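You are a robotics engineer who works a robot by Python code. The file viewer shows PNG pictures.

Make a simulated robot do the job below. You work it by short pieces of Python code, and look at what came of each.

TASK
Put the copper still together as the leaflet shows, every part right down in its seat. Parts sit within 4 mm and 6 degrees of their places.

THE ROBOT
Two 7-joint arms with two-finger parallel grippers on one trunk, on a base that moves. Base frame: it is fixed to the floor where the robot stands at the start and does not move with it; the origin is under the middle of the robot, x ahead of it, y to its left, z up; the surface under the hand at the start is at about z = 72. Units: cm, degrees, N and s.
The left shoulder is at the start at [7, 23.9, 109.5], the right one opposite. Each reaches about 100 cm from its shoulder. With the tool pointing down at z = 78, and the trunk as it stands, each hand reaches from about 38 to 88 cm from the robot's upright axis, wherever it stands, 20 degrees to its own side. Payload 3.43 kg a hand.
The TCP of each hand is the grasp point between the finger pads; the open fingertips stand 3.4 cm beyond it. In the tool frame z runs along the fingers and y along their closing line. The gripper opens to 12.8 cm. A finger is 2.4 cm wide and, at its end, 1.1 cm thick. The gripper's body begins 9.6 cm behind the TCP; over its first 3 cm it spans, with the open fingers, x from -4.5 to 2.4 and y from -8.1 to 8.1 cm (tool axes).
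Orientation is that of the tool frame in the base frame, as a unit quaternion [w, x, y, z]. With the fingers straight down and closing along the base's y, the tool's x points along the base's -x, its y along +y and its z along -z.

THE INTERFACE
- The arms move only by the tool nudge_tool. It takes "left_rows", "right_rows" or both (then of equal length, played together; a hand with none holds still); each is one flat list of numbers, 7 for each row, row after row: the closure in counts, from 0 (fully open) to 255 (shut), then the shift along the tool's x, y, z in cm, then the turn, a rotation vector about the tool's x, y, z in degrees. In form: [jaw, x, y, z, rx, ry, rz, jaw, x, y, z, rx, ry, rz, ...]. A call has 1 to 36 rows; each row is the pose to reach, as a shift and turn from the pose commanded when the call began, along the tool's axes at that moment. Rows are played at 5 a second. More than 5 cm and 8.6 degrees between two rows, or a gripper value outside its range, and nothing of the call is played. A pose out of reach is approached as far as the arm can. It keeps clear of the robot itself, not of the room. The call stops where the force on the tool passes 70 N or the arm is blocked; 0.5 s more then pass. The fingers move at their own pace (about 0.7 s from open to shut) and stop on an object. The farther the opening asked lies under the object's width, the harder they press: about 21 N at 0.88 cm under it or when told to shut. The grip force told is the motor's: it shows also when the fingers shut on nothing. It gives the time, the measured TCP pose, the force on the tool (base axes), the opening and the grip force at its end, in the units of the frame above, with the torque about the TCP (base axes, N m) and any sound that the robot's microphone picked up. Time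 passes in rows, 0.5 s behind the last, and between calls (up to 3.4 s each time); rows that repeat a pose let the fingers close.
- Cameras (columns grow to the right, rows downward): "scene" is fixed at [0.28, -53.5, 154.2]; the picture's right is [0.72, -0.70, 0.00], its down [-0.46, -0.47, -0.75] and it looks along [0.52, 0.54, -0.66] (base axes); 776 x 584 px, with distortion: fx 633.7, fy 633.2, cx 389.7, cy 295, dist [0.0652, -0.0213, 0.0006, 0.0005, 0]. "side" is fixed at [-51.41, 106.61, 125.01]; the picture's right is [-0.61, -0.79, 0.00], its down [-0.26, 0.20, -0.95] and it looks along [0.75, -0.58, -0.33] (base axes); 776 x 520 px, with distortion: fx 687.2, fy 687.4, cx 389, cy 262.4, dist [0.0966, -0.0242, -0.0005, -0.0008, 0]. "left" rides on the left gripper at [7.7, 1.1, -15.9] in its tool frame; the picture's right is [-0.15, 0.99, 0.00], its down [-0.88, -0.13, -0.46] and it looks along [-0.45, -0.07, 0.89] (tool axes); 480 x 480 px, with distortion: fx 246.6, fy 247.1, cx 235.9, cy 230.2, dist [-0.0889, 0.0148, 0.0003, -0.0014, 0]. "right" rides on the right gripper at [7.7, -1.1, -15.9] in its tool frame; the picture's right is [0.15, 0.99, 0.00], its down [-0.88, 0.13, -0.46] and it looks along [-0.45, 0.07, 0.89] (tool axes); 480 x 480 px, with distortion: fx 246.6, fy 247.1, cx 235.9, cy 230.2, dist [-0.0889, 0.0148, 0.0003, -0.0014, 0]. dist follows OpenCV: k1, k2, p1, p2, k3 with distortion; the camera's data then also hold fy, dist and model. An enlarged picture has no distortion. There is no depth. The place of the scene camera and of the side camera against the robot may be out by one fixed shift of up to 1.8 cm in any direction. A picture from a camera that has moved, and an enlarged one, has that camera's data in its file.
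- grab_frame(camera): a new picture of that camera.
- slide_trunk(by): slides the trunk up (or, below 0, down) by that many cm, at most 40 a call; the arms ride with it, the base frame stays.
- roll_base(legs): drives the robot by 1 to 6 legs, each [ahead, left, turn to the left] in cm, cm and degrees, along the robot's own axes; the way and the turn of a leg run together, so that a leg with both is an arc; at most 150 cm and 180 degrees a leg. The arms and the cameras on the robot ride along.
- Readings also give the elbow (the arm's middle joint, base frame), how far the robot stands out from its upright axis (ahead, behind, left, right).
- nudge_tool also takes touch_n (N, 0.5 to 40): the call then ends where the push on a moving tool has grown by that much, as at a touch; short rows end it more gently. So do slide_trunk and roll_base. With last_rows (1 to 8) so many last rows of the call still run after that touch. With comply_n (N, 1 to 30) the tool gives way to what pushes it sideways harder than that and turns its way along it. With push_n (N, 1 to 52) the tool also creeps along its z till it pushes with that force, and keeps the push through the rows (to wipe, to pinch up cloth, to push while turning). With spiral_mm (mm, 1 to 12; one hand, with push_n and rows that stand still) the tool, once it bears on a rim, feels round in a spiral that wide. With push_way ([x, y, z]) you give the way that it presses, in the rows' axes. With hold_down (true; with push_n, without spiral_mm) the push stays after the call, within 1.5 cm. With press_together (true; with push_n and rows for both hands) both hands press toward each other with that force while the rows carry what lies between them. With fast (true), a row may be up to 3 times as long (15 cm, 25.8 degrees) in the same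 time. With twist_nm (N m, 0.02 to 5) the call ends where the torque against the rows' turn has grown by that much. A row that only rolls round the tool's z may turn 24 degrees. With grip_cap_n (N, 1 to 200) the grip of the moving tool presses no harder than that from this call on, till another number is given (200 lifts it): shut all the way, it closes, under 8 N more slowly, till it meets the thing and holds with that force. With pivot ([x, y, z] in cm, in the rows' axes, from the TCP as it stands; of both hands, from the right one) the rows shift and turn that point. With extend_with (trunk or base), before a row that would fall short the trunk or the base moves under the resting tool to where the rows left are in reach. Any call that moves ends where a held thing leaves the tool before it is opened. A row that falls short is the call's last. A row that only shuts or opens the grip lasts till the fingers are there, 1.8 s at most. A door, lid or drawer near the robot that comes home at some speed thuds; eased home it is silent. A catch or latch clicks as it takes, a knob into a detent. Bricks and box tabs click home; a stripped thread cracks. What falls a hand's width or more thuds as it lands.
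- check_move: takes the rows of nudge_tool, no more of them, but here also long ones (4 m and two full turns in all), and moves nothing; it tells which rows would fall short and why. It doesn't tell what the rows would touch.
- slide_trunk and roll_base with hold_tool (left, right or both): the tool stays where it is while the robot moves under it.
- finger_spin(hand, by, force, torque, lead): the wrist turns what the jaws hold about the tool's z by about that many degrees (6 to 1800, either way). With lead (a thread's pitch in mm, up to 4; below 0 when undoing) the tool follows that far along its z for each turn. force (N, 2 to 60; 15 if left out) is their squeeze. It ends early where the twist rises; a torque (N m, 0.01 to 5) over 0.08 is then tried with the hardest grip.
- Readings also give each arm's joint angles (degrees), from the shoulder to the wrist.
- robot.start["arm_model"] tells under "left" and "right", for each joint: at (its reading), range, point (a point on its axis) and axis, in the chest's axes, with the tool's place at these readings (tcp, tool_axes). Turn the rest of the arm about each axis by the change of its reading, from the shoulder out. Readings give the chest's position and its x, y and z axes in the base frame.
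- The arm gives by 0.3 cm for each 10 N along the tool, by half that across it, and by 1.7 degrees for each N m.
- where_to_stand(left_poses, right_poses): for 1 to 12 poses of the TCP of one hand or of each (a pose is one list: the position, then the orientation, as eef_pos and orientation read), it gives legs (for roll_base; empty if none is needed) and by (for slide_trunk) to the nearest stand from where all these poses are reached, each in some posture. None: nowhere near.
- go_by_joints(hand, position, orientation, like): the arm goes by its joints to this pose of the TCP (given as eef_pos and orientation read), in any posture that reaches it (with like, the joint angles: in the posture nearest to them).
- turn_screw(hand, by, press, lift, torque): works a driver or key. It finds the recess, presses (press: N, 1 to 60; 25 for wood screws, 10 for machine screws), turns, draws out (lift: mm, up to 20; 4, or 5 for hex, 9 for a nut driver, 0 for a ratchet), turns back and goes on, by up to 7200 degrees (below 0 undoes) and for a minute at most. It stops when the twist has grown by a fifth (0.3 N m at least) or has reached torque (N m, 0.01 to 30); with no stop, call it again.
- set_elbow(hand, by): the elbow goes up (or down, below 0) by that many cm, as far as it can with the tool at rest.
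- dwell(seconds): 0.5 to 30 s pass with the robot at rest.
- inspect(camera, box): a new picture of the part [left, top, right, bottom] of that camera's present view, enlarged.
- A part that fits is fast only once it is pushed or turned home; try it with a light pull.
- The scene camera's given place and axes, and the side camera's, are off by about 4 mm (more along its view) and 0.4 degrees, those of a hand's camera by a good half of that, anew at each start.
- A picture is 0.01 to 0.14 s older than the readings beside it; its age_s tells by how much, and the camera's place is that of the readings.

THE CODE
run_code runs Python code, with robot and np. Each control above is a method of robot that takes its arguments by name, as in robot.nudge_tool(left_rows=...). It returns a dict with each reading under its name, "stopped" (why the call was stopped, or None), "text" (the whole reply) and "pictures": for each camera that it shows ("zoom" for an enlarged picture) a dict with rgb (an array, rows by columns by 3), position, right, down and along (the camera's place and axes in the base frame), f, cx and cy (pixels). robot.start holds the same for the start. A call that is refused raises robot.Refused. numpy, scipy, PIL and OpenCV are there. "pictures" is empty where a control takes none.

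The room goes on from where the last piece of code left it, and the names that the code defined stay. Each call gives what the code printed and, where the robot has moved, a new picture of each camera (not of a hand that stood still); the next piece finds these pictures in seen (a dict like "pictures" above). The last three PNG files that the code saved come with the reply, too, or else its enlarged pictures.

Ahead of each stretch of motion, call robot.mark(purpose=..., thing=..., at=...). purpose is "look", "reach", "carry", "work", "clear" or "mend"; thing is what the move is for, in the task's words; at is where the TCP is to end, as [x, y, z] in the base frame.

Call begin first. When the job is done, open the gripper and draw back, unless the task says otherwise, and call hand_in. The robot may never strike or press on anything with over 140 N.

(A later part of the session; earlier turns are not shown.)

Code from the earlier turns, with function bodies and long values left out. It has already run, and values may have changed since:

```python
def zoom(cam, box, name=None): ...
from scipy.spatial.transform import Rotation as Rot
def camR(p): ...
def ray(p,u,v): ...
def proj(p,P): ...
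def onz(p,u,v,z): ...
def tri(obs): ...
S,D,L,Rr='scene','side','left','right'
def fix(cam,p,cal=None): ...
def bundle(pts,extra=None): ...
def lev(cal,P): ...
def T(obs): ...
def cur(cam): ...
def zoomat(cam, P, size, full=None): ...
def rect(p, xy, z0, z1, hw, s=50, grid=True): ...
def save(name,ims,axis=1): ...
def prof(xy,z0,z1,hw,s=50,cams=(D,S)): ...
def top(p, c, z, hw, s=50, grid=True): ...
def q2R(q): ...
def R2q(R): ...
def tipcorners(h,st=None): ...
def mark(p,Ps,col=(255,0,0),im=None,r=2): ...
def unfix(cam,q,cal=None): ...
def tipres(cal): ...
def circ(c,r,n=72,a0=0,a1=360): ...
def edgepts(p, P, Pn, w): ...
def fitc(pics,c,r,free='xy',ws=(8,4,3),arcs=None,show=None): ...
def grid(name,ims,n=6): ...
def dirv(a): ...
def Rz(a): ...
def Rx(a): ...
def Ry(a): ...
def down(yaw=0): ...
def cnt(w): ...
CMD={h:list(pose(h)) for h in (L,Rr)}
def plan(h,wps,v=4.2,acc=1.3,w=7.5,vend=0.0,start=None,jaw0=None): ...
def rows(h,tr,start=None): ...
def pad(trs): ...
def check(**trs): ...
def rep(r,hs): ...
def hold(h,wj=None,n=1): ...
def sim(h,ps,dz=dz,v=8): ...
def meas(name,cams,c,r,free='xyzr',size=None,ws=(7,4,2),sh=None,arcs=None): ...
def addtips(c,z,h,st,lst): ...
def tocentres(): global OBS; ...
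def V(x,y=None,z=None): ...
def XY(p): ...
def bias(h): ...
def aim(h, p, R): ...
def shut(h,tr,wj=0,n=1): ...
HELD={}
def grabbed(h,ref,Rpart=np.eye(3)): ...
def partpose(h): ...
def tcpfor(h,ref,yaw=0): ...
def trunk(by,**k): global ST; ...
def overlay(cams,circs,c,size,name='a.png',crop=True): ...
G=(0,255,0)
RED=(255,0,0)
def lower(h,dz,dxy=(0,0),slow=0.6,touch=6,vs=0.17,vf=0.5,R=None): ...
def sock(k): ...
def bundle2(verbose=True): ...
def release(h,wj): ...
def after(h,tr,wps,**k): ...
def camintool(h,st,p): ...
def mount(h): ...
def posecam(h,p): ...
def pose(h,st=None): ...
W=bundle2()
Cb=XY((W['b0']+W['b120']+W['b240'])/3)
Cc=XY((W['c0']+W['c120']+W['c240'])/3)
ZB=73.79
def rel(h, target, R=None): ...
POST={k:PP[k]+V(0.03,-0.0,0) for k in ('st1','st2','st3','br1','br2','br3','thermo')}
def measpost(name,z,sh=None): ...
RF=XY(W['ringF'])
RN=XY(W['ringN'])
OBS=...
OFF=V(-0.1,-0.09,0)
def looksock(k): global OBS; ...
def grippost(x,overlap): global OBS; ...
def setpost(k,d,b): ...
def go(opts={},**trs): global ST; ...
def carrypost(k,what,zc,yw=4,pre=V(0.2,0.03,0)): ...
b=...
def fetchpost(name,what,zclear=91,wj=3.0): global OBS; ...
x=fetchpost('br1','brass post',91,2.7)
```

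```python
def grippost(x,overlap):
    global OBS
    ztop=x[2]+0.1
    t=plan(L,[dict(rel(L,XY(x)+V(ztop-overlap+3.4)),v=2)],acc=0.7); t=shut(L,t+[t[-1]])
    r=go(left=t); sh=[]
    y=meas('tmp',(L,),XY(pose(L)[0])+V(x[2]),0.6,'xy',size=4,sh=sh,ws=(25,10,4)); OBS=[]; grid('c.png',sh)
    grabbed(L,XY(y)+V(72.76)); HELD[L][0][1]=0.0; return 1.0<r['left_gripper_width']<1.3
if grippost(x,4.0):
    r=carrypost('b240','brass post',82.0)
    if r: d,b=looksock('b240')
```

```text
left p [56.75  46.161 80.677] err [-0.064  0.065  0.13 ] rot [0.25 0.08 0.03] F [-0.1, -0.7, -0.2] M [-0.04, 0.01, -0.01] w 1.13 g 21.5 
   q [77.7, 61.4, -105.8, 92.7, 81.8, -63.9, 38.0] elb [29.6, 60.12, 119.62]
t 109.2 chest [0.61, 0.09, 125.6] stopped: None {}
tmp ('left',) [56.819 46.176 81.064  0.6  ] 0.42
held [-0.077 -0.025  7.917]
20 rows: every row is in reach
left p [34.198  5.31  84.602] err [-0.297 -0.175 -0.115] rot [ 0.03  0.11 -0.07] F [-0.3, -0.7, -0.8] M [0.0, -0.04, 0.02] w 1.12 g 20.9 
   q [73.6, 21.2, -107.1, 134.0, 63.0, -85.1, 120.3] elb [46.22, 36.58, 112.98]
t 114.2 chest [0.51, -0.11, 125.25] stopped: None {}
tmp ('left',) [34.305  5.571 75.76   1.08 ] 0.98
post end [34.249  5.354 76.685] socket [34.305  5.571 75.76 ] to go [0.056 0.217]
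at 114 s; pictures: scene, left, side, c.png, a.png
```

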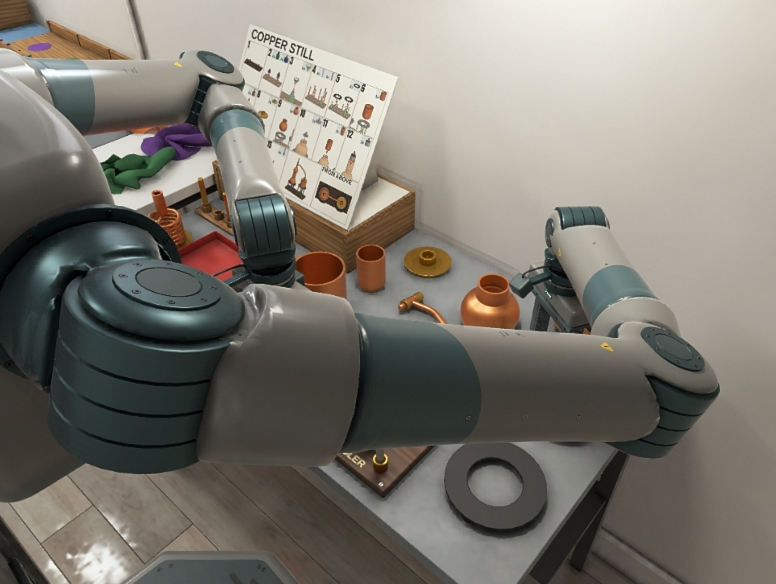

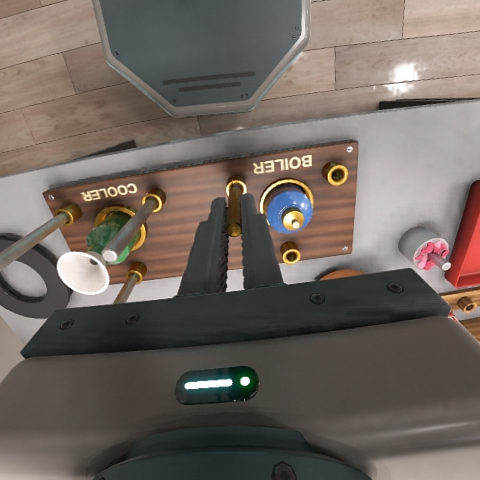

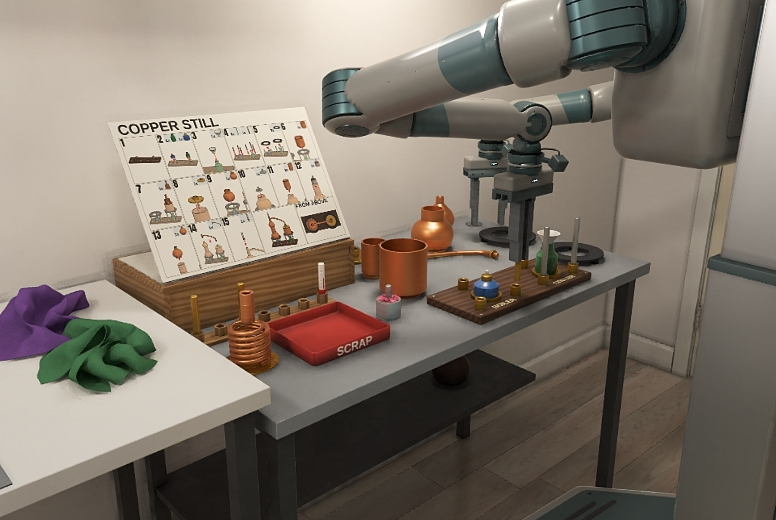

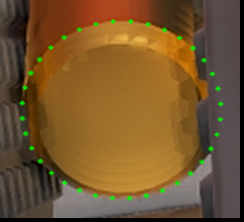

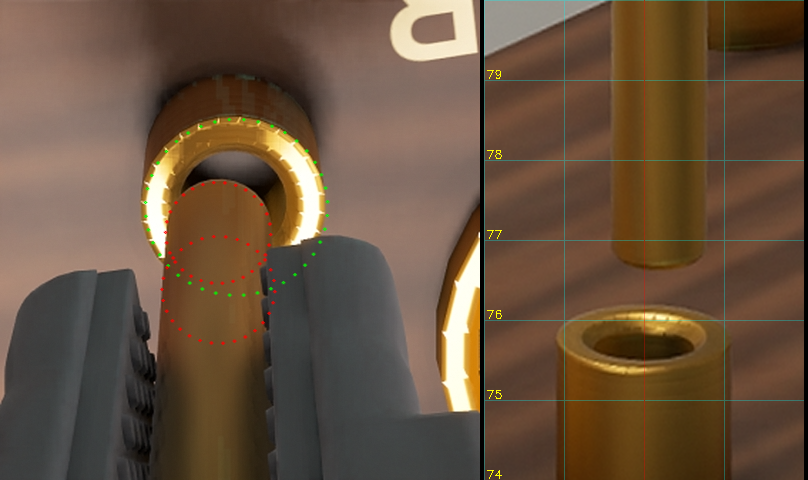

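```python
r=setpost('b240',(0.06,0.2),b)
```

```text
left p [34.305  5.542 81.547] err [-0.251 -0.143 -0.026] rot [-0.18  0.02 -0.08] F [0.4, -3.5, -0.5] M [-0.18, -0.05, 0.02] w 1.12 g 20.3 
   q [70.8, 22.0, -109.1, 131.7, 58.8, -83.5, 118.5] elb [45.11, 36.79, 110.5]
t 116.7 chest [0.52, -0.14, 125.25] stopped: None {}
part at [34.369  5.558 73.629]
at 117 s; pictures: scene, left, side, a.png
```

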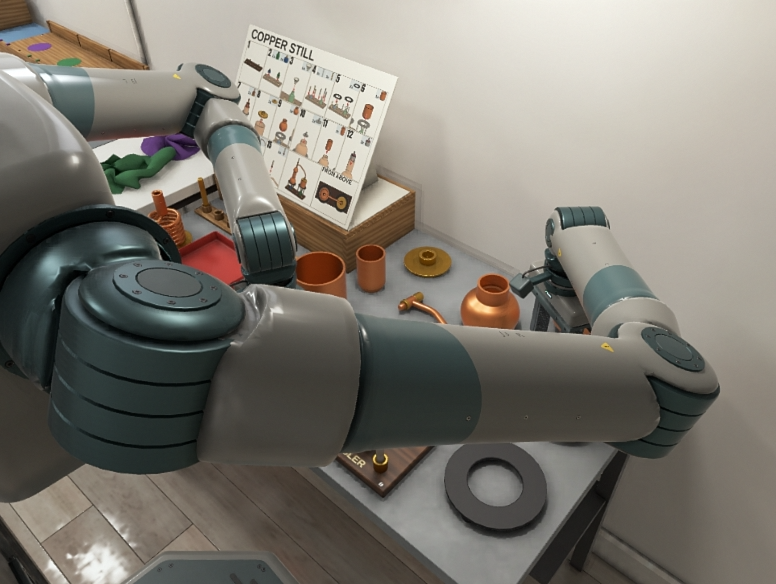

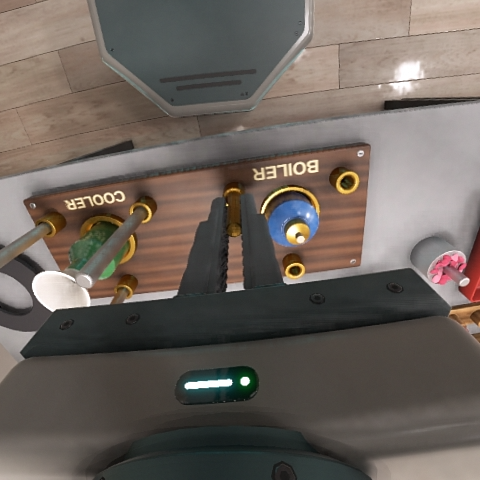

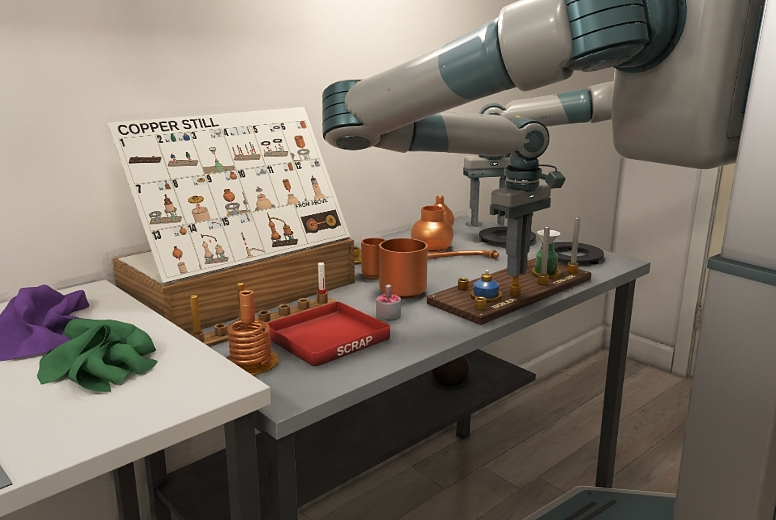

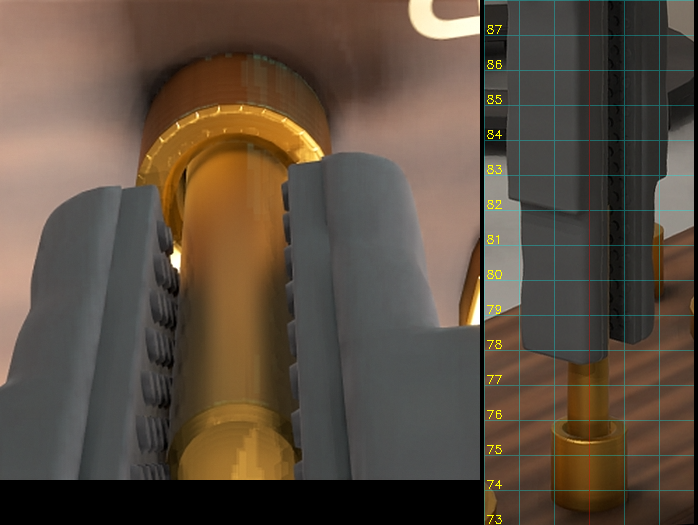

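```python
x=fetchpost('br2','brass post',87.2,3.0)
save('a.png',[rect(zoomat(D,sock(k)+V(5),15),sock(k)[:2],73,88,1.5,45) for k in ('b240','c0','c120','c240')])
```

```text
20 rows: every row is in reach
left p [55.852 55.229 85.704] err [-0.29   0.222 -0.058] rot [ 0.16  0.03 -0.03] F [-0.1, -0.3, 0.6] M [0.0, 0.0, 0.0] w 3.01 g 0.1 
   q [84.1, 68.7, -107.0, 88.4, 88.0, -67.3, 24.3] elb [25.13, 62.94, 122.49]
t 121.7 chest [0.51, 0.1, 125.41] stopped: None {}
tmp ('left',) [55.953 55.148 81.063  0.6  ] 0.63
[-0.039  0.142]
at 122 s; pictures: scene, left, side, b.png, a.png
```

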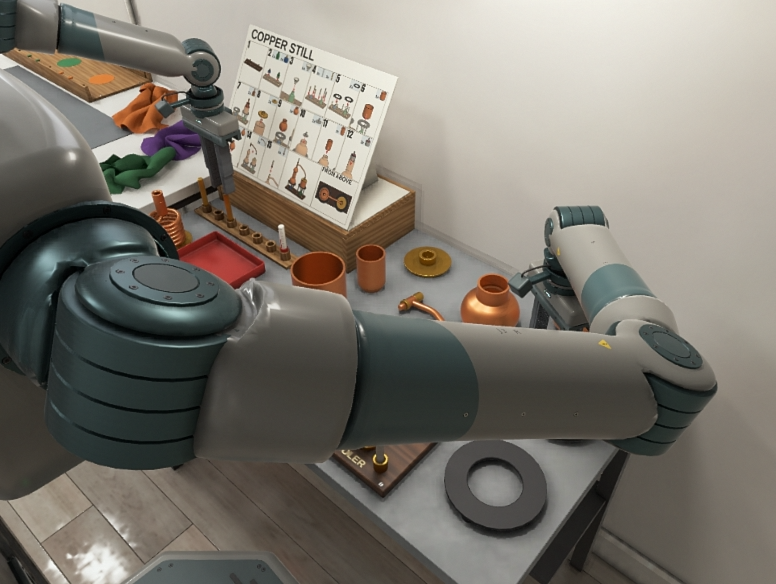

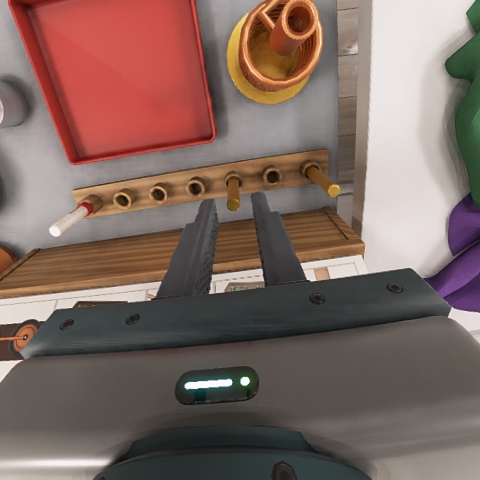

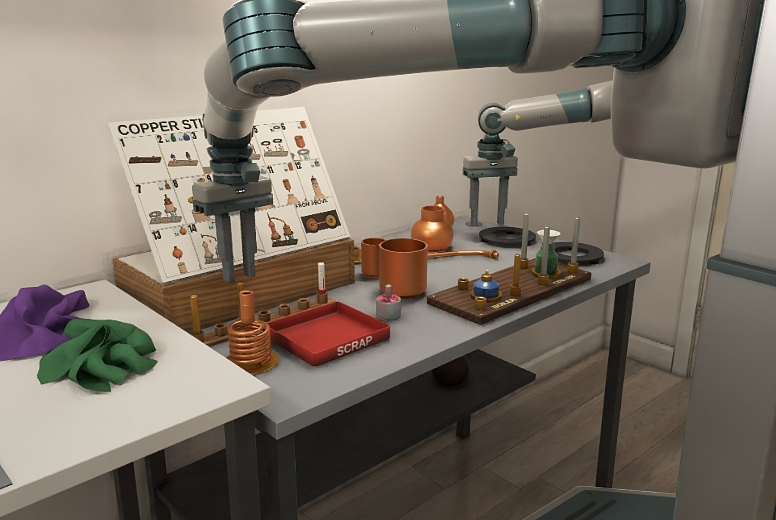

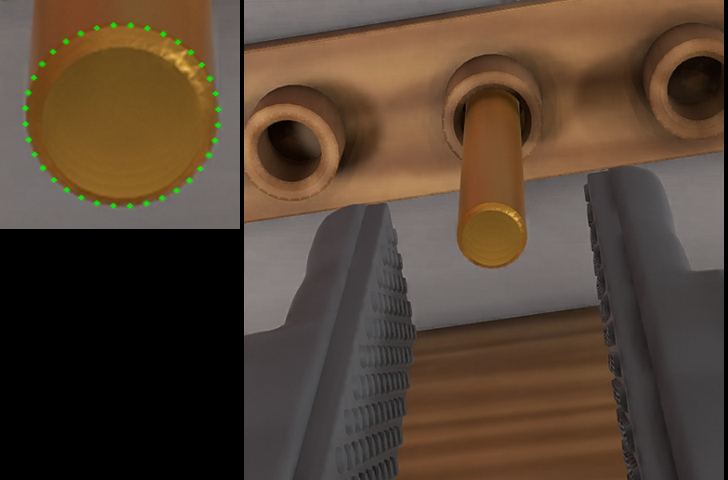

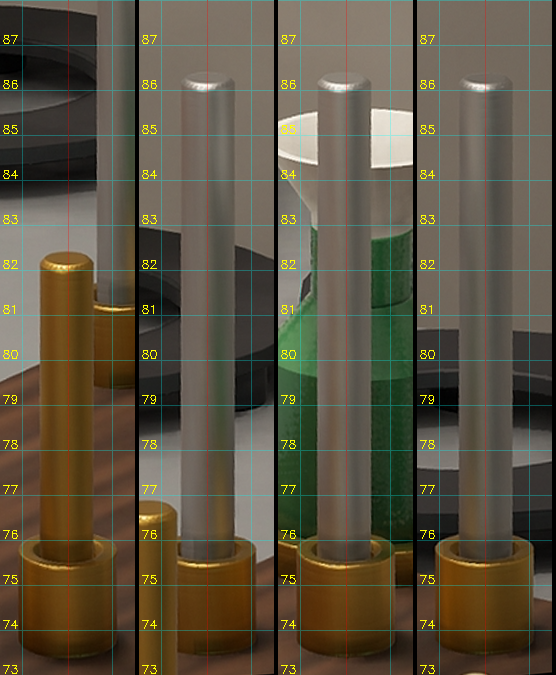

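```python
if grippost(x,4.0):
    r=carrypost('b0','brass post',82.5,pre=V(0.2,0.08,0))
    if r: d,b=looksock('b0')
```

```text
left p [56.216 54.981 80.519] err [-0.028  0.055 -0.102] rot [-0.09  0.02 -0.01] F [0.0, 1.5, -0.2] M [0.06, 0.0, 0.02] w 1.11 g 21.0 
   q [78.3, 66.0, -107.0, 84.3, 87.6, -61.8, 23.4] elb [26.6, 61.85, 120.61]
t 124.5 chest [0.51, 0.12, 125.4] stopped: None {}
tmp ('left',) [56.108 54.996 81.063  0.6  ] 1.37
held [0.103 0.035 7.759]
20 rows: every row is in reach
left p [43.413 11.486 84.359] err [-0.134 -0.117 -0.2  ] rot [-0.    0.15 -0.18] F [0.0, 0.9, -0.2] M [0.03, -0.01, 0.02] w 1.11 g 21.0 
   q [78.8, 32.3, -107.5, 125.4, 67.9, -76.9, 101.0] elb [43.77, 44.19, 117.07]
t 129.7 chest [0.57, -0.02, 125.38] stopped: None {}
tmp ('left',) [43.217 11.579 75.76   1.08 ] 0.17
post end [43.288 11.466 76.601] socket [43.217 11.579 75.76 ] to go [-0.071  0.113]
at 130 s; pictures: scene, left, side, c.png, a.png
```

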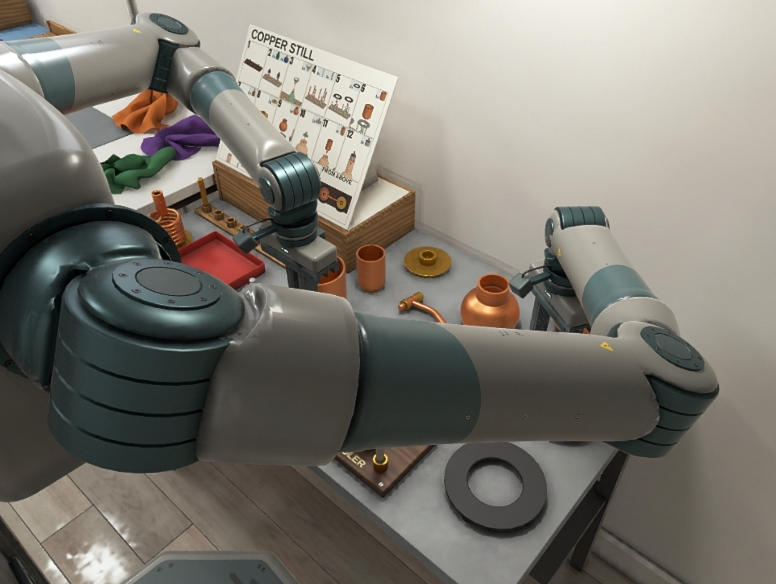

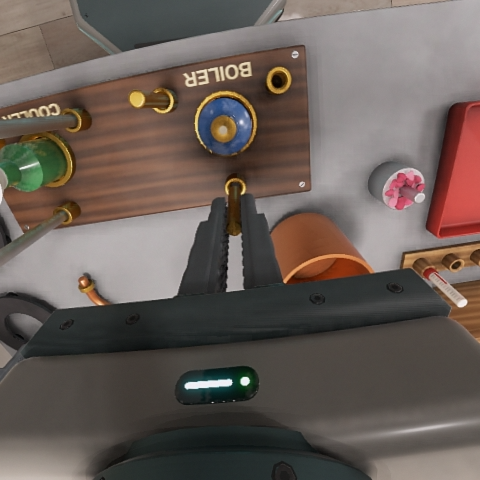

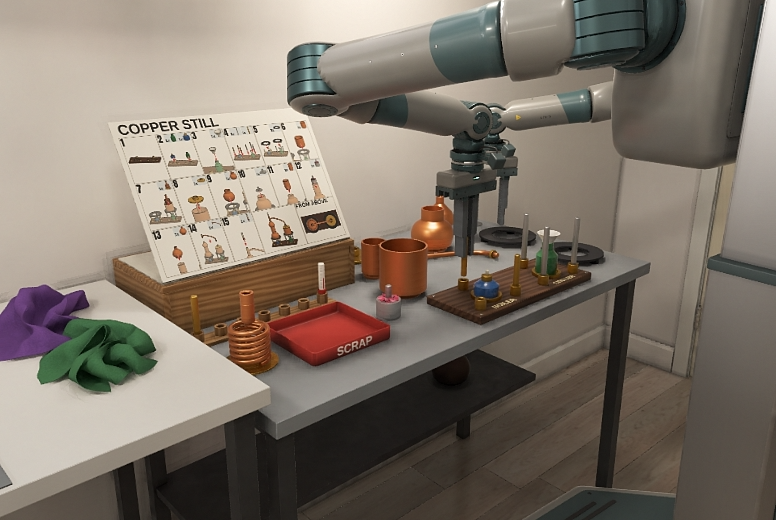

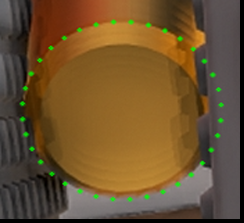

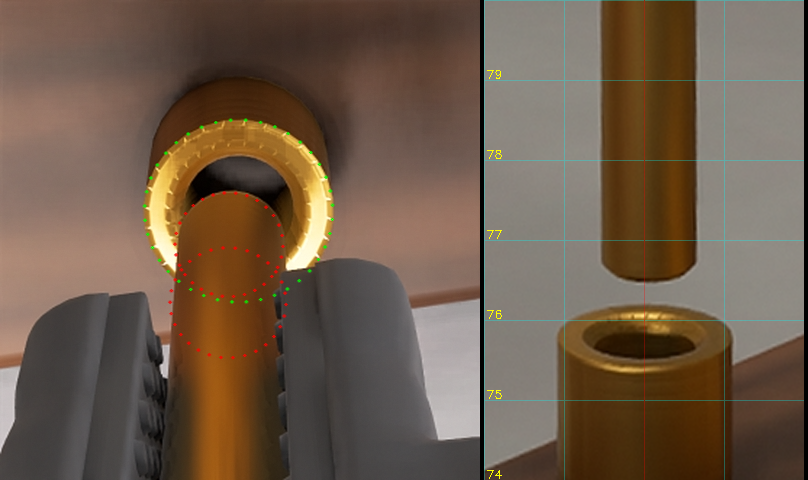

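```python
r=setpost('b0',(-0.06,0.08),b)
if partpose(L)[0][2]<73.95: x=fetchpost('br3','brass post',87.5,3.0)
```

```text
left p [43.383 11.682 81.694] err [-0.104 -0.     0.196] rot [-0.14 -0.03 -0.08] F [0.3, -1.7, -0.3] M [-0.11, -0.07, 0.01] w 1.11 g 21.2 
   q [76.5, 32.1, -109.4, 123.4, 64.7, -74.8, 100.5] elb [43.66, 44.13, 115.47]
t 132.1 chest [0.57, -0.05, 125.38] stopped: None {}
part at [43.282 11.644 73.936]
20 rows: every row is in reach
left p [55.203 63.928 85.872] err [-0.286 -0.053  0.109] rot [ 0.05  0.2  -0.17] F [-0.3, -0.3, 0.8] M [0.05, -0.02, 0.03] w 3.0 g 0.1 
   q [84.3, 71.1, -107.6, 76.8, 93.4, -67.2, 9.1] elb [23.86, 63.69, 122.76]
t 137.8 chest [0.52, 0.17, 125.33] stopped: None {}
tmp ('left',) [55.271 64.025 81.064  0.6  ] 0.59
[-0.069  0.044]
at 138 s; pictures: scene, left, side, a.png, b.png
```

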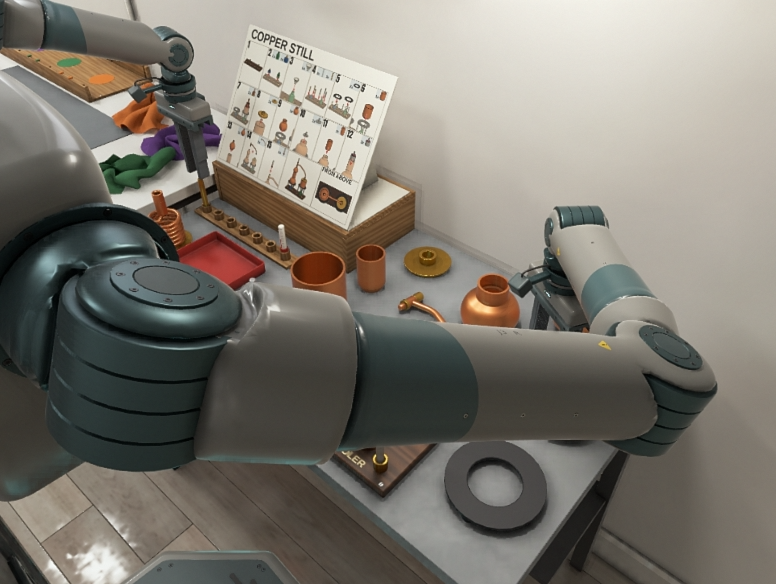

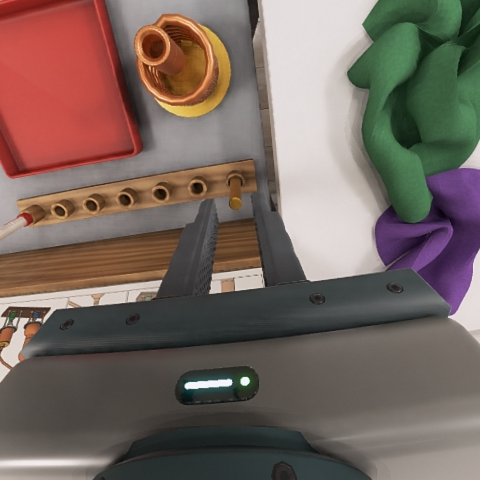

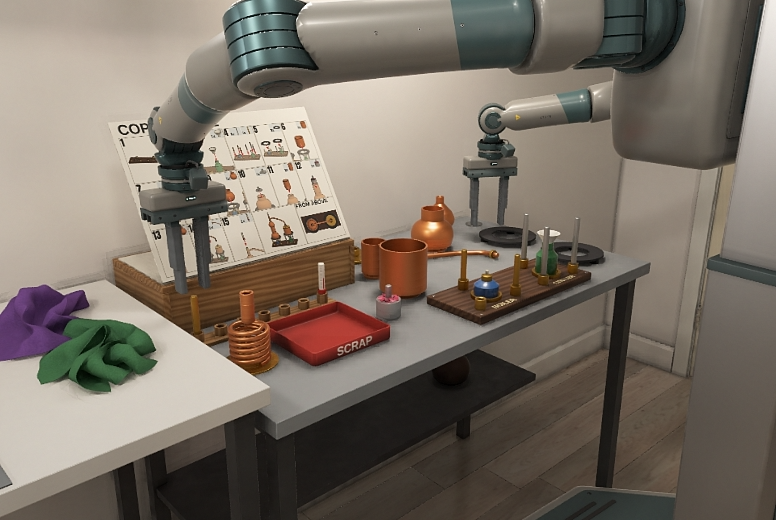

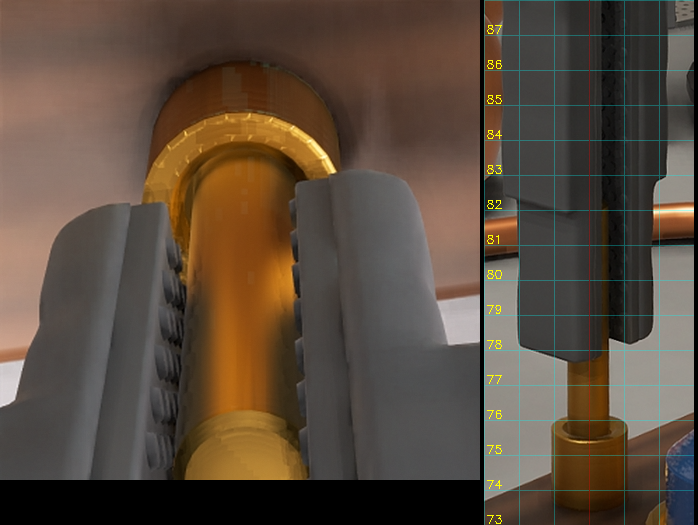

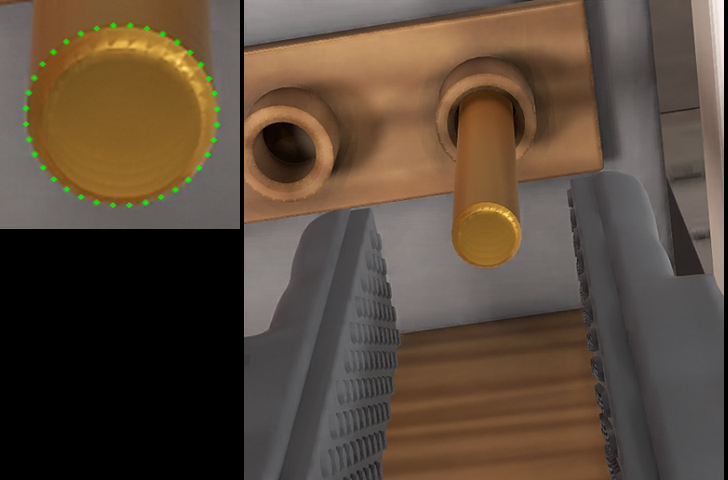

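```python
if grippost(x,4.0):
    C=XY(sock('b120'))+OFF+V(0.15,0.05,0); p0=CMD[L][0]
    t=plan(L,[dict(p=p0+V(2.2),v=1.5,b=0.01),dict(p=p0+V(7.5),b=4),dict(tcpfor(L,V(39,26,79),0),b=6),dict(tcpfor(L,C+V(77.9),0),b=1.0),dict(tcpfor(L,C+V(76.8),0),v=2)])
    if 'every row' in check(left=t)['text']:
        robot.mark(purpose='carry',thing='brass post',at=list(tcpfor(L,C+V(ZB),0)['p']))
        r=go(left=t); d,b=looksock('b120')
```

```text
left p [55.363 63.973 80.494] err [-0.194 -0.106  0.039] rot [-0.05  0.27 -0.17] F [0.7, 0.3, 0.8] M [0.01, 0.04, 0.03] w 1.13 g 20.5 
   q [78.1, 67.7, -108.4, 71.7, 95.2, -60.7, 7.2] elb [25.92, 62.42, 120.55]
t 139.8 chest [0.54, 0.12, 125.59] stopped: None {}
tmp ('left',) [55.36  63.978 81.064  0.6  ] 0.93
held [-0.034  0.009  7.734]
19 rows: every row is in reach
left p [33.426 16.109 84.589] err [-0.326 -0.134  0.055] rot [0.08 0.03 0.04] F [-1.3, -0.3, -0.1] M [-0.04, 0.02, -0.01] w 1.13 g 20.8 
   q [74.3, 39.0, -110.5, 142.3, 58.2, -82.2, 111.7] elb [40.74, 48.55, 114.82]
t 144.8 chest [0.57, 0.03, 125.41] stopped: None {}
tmp ('left',) [33.586 16.331 75.76   1.08 ] 0.99
post end [33.419 16.116 76.855] socket [33.586 16.331 75.76 ] to go [0.167 0.215]
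at 145 s; pictures: scene, left, side, c.png, a.png
```

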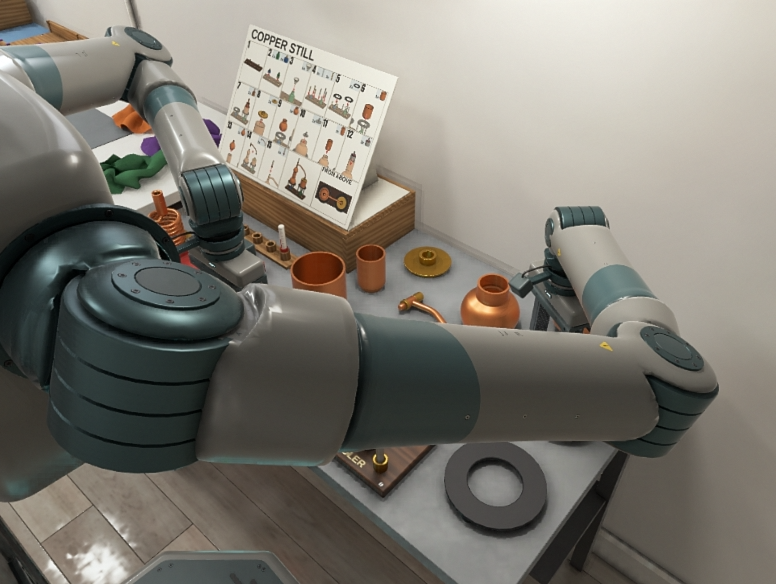

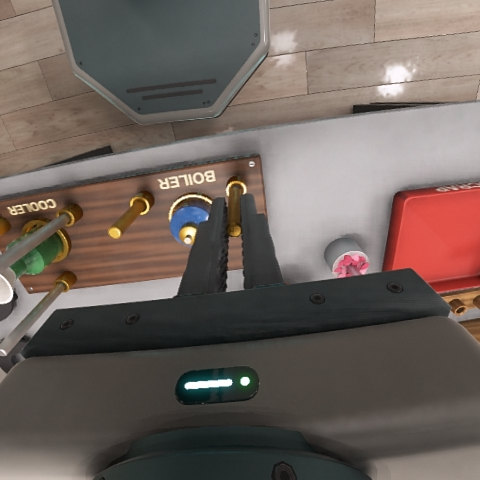

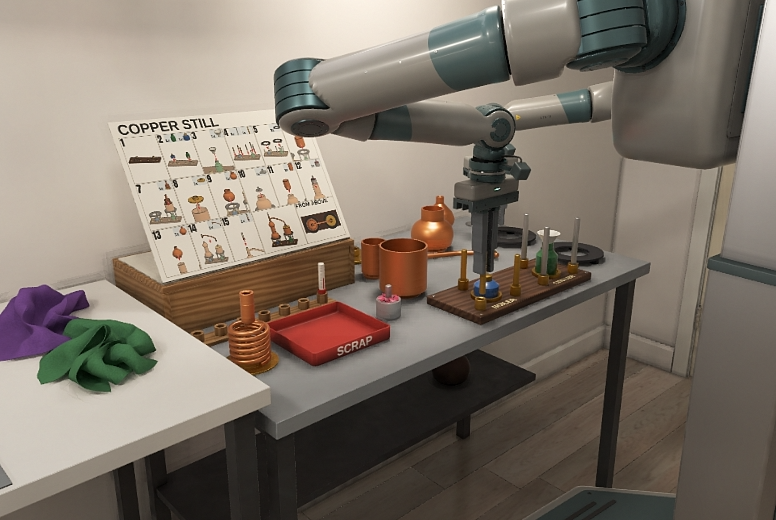

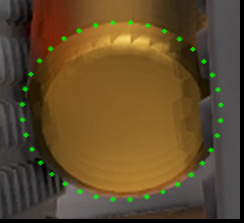

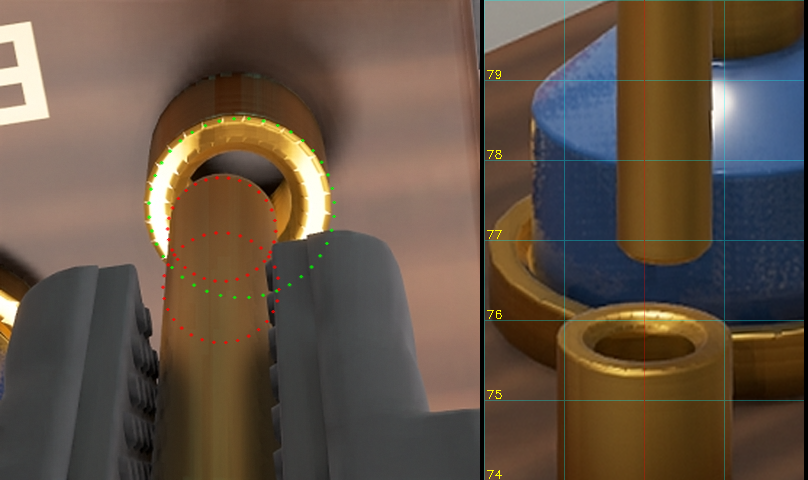

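```python
r=setpost('b120',(0.16,0.17),b)
sh=[]
xr=meas('tmp',(Rr,),W['ringF'],7.34,'xy',size=19,sh=sh,ws=(10,5,3)); xr2=meas('tmp',(Rr,),W['ringF'],4.1,'xy',size=12,sh=sh,ws=(10,5,3)); OBS=[]
print(xr[:2]-RF[:2], pose(Rr)[0])
ims=[]
for C in (RF,RN):
    p=zoomat(D,C+V(73),13); im=p['rgb'].copy(); im=np.clip((im/255.)**0.55*255,0,255).astype(np.uint8)
    for a in (64,184,304): im=mark(p,circ(C+6.19*dirv(a)+V(72.0),1.08,24),RED,im,1)
    ims.append(im[130:400])
save('b.png',ims,0); grid('c.png',sh)
```

```text
left p [33.698 16.302 81.514] err [-0.214 -0.112  0.   ] rot [-0.38  0.41 -0.05] F [-1.7, -2.1, -1.0] M [-0.06, 0.09, -0.01] w 1.13 g 20.9 
   q [71.0, 39.8, -111.7, 138.9, 54.6, -79.7, 108.9] elb [39.76, 48.87, 113.05]
t 147.5 chest [0.56, 0.02, 125.4] stopped: stopped in row 10 (left hand): the force on the tool changed by as much as was asked; the commanded pose now lies on the row's line, as far along as the tool got {}
part at [33.639 16.247 73.78 ]
tmp ('right',) [ 65.656 -25.983  73.539   7.34 ] 0.51
tmp ('right',) [ 65.679 -26.006  73.539   4.1  ] 0.68
[ 0.081 -0.192] [ 67.945 -20.737  79.951]
at 147 s; pictures: scene, left, side, a.png, b.png, c.png
```

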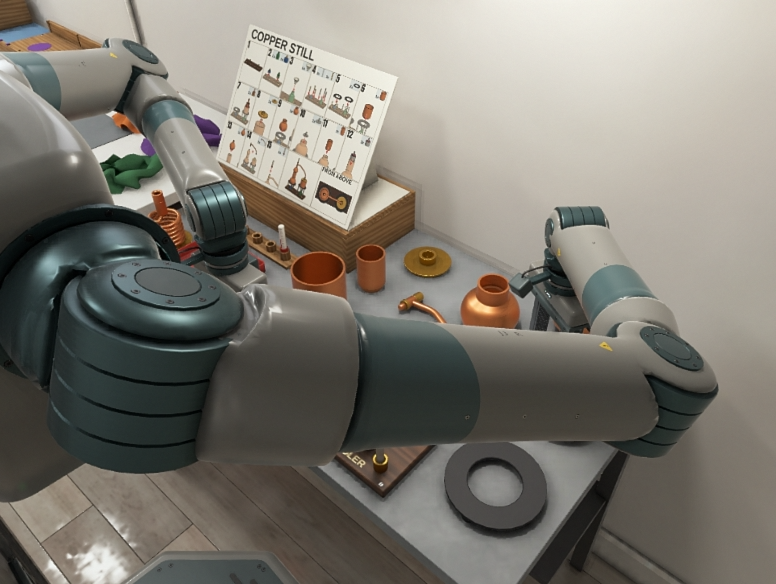

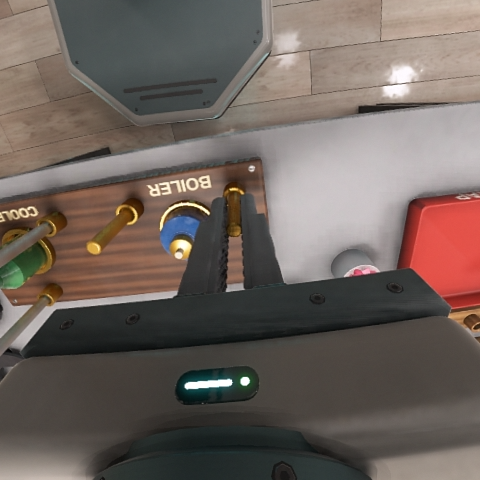

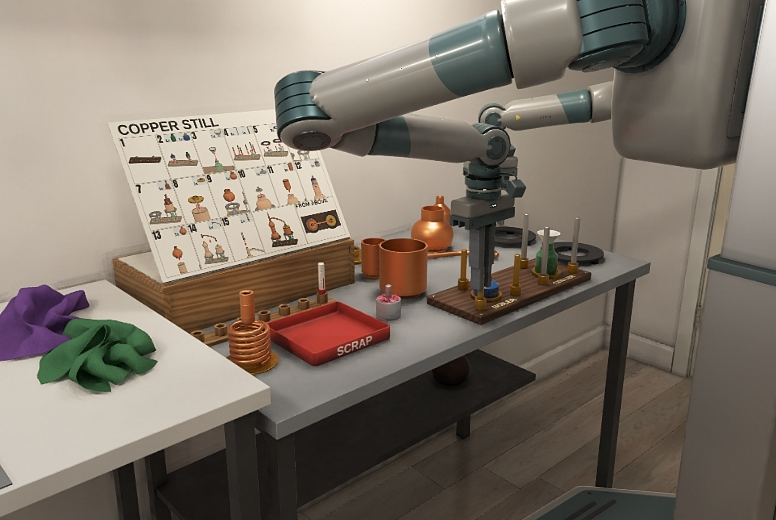

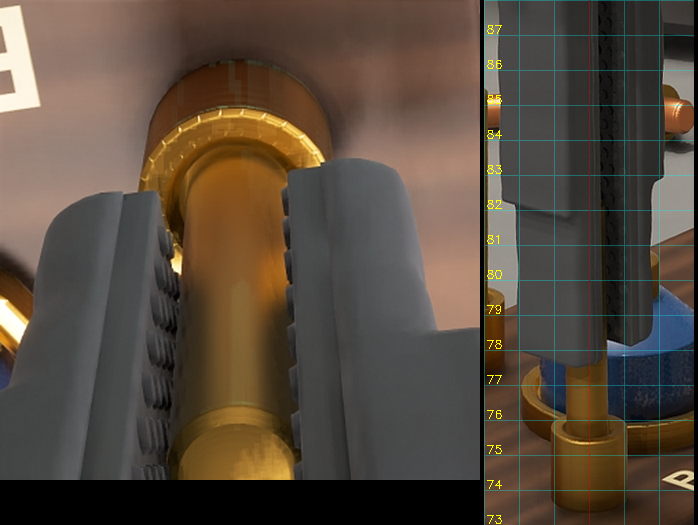

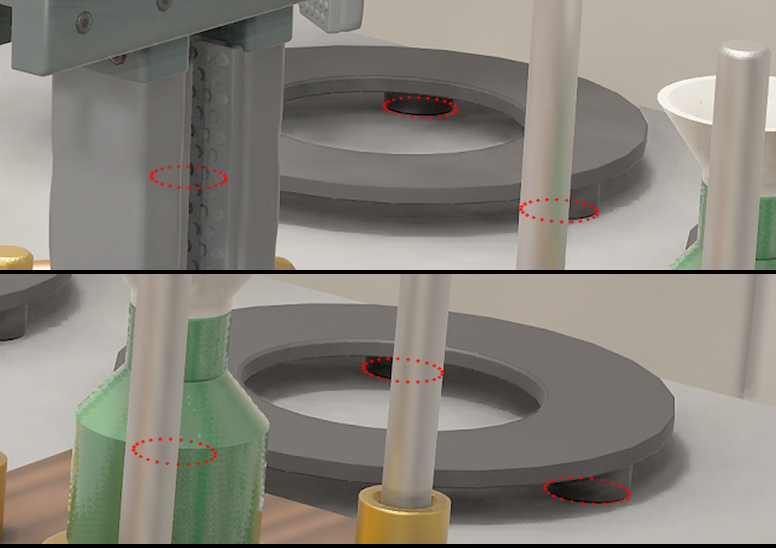

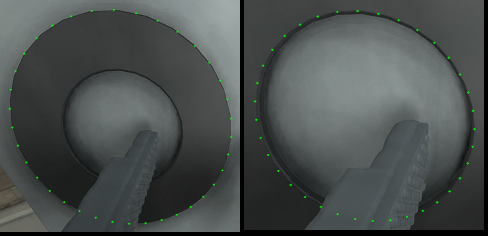

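```python
TUB=XY(W['tub']); print(meas('tmp',(D,),W['tub'],4.62,'xy')[:2]-TUB[:2]); OBS=[]
p0=CMD[L][0]
tl=after(L,release(L,3.2),[dict(p=p0+V(3.2),b=1.5),dict(p=p0+V(6,0.3,6.5),b=3),dict(p=TUB+V(-2,0,90),j=12.8,b=3),dict(p=TUB+V(0.15,0,87.5),v=2)])
tr=plan(Rr,[dict(rel(Rr,XY(xr)+5.555*dirv(64)+V(75.85),down(-26)),v=1.5)],acc=0.6)
tr=shut(Rr,hold(Rr,n=max(0,len(tl)-len(tr)-6))+tr+[tr[-1]],n=5)
if 'every row' in check(left=tl,right=tr)['text']:
    robot.mark(purpose='reach',thing='ring',at=list(XY(xr)+5.555*dirv(64)+V(75.85)))
    r=go(left=tl,right=tr); sh=[]
    xr=meas('tmp',(Rr,),xr[:3],7.34,'xy',size=19,sh=sh,ws=(10,5,3)); xd=meas('tmp',(D,),W['ringF'],7.34,'xy',size=19,sh=sh,ws=(10,5,3)); OBS=[]
    def feet(C,zf,a0,cam=D,size=13):
        p=zoomat(cam,XY(C)+V(zf+1),size); im=np.clip((p['rgb']/255.)**0.6*255,0,255).astype(np.uint8)
        for a in (0,120,240): im=mark(p,circ(XY(C)+6.19*dirv(a0+a)+V(zf),1.08,24),RED,im,1)
        return mark(p,circ(XY(C)+V(zf+1.5),7.34,60),G,im,1)
    save('b.png',feet(RF,72.0,64)); grid('c.png',sh); grabbed(Rr,XY(xr)+V(73.5),Rz(64))
```

```text
tmp ('side',) [52.85  19.798 82.485  4.62 ] 0.24
[ 0.027 -0.021]
12 rows: every row is in reach
left p [52.918 19.741 87.813] err [-0.055 -0.077  0.313] rot [ 0.34 -0.02 -0.12] F [0.9, 0.5, 0.3] M [0.0, 0.03, -0.01] w 12.79 g 0.0 
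   q [83.2, 41.6, -103.9, 114.0, 77.4, -75.7, 78.3] elb [40.76, 49.66, 120.68]
right p [ 68.011 -21.066  75.991] err [-0.165 -0.055  0.092] rot [0.09 0.03 0.21] F [-0.2, -1.0, 0.4] M [0.04, -0.06, -0.01] w 3.46 g 21.0 
   q [62.7, 28.5, -81.8, 72.3, -111.5, 77.8, -109.8] elb [41.9, -41.57, 107.93]
t 150.2 chest [0.65, 0.09, 125.52] stopped: None {}
tmp ('right',) [ 65.578 -26.068  73.539   7.34 ] 0.27
tmp ('side',) [ 65.515 -25.822  73.539   7.34 ] 0.28
held [-0.015 -5.561  2.494]
at 150 s; pictures: scene, right, left, side, b.png, c.png
```

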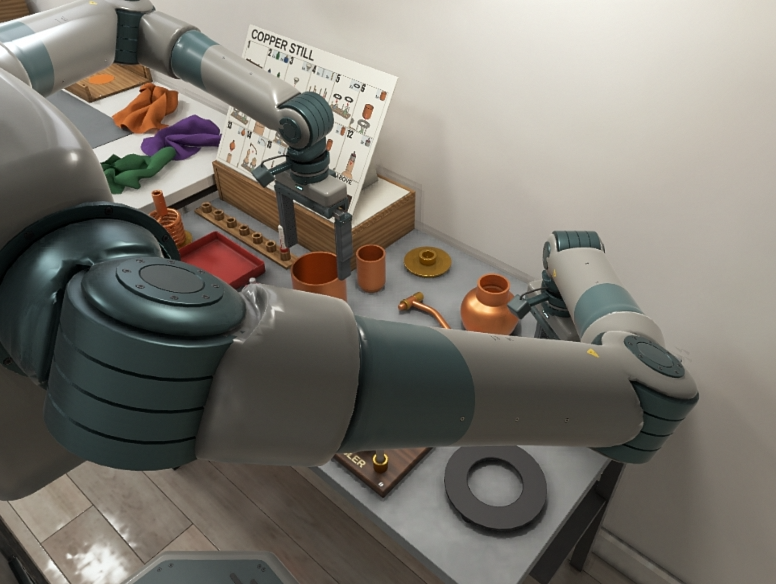

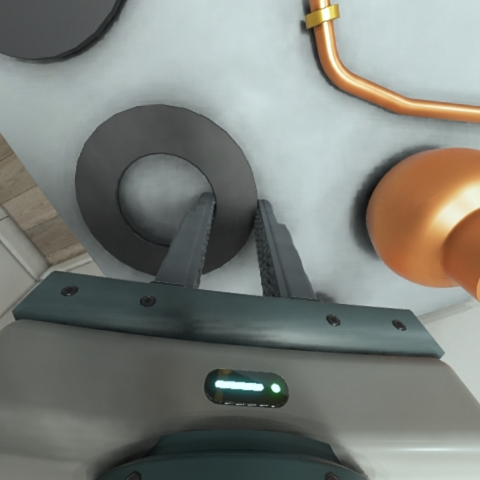

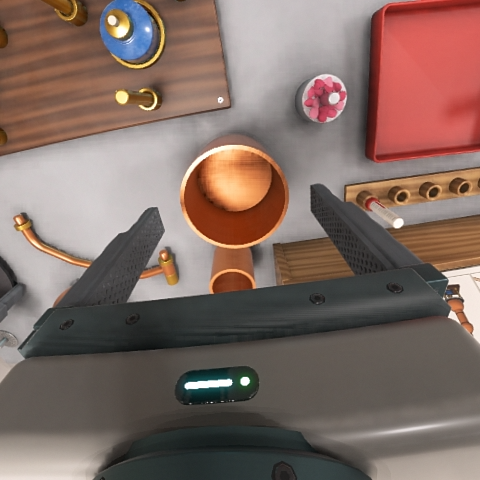

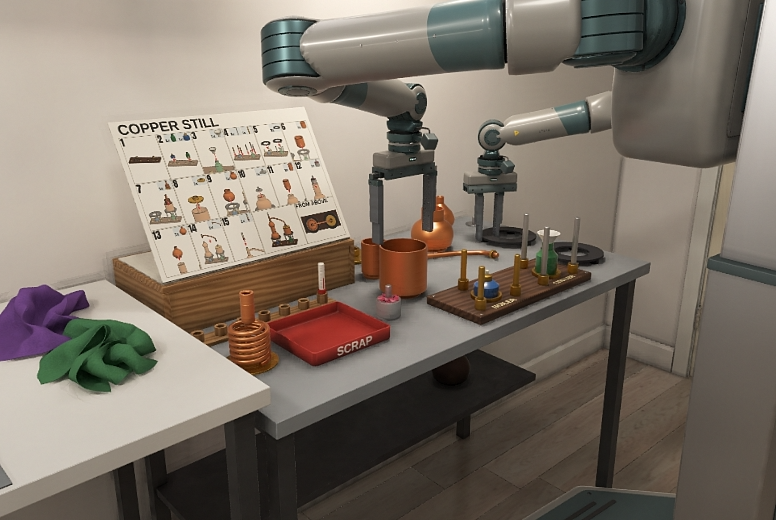

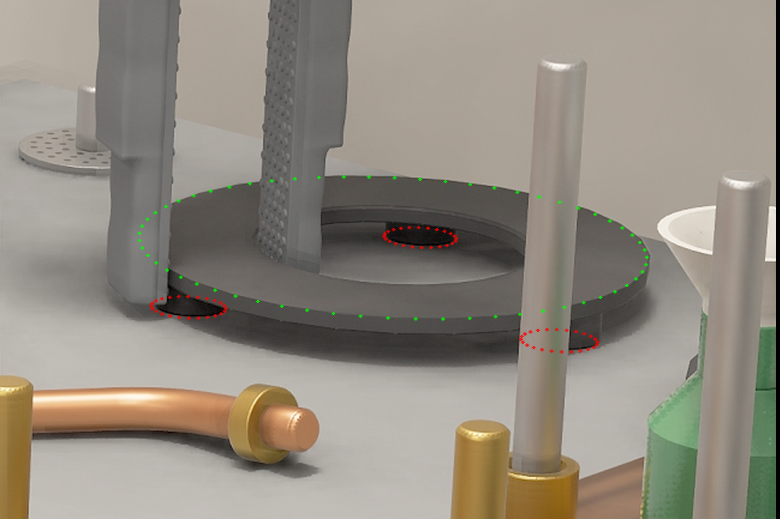

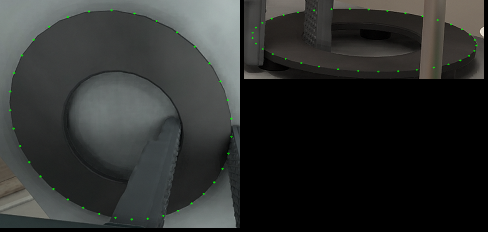

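```python
OFFR=V(-0.09,-0.13,0)
C=Cb+OFFR
t=plan(Rr,[dict(p=CMD[Rr][0]+V(16.5),b=8),dict(tcpfor(Rr,V(46,-12,90.3),118),b=8),dict(tcpfor(Rr,C+V(89),124.1),b=3),dict(tcpfor(Rr,C+V(82.25+1.5+0.9),124.1),v=2)])
print(np.array([p+R@HELD[Rr][0] for p,R,j in t]))
if 'every row' in check(right=t)['text']:
    robot.mark(purpose='carry',thing='ring',at=list(tcpfor(Rr,C+V(82.75),124.1)['p']))
    r=go(right=t); b,Rp=partpose(Rr); print(b,Rot.from_matrix(Rp).as_euler('xyz',degrees=True))
    save('a.png',feet(b,b[2]-1.5,np.degrees(np.arctan2(Rp[1,0],Rp[0,0]))))
```

```text
[[ 65.727 -26.008  74.01 ]
 [ 65.727 -26.008  75.798]
 [ 65.727 -26.008  78.777]
 [ 65.713 -26.     82.695]
 [ 65.247 -25.729  86.019]
 [ 64.118 -25.059  88.345]
 [ 62.336 -23.964  89.673]
 [ 59.928 -22.412  90.028]
 [ 57.336 -20.649  90.079]
 [ 54.748 -18.799  90.13 ]
 [ 52.154 -16.862  90.181]
 [ 49.606 -14.75   90.218]
 [ 47.315 -12.181  90.193]
 [ 45.309  -9.169  90.101]
 [ 43.601  -5.743  89.944]
 [ 42.129  -2.007  89.735]
 [ 40.672   1.752  89.523]
 [ 39.214   5.512  89.311]
 [ 37.923   8.843  89.081]
 [ 37.324  10.386  88.212]
 [ 37.104  10.953  86.871]
 [ 37.078  11.023  85.246]
 [ 37.078  11.023  84.65 ]]
23 rows: every row is in reach
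right p [33.605 15.653 87.173] err [-0.349  0.028  0.032] rot [0.02 0.   0.46] F [1.1, -0.5, -1.2] M [0.1, 0.03, 0.0] w 3.46 g 20.9 
   q [68.4, -6.7, -96.4, 110.4, -111.5, 94.1, -97.0] elb [46.07, -15.65, 109.53]
t 156.2 chest [0.52, 0.21, 125.51] stopped: None {}
[36.766 11.077 84.68 ] [ -0.01   -0.019 124.564]
at 156 s; pictures: scene, right, side, a.png
```

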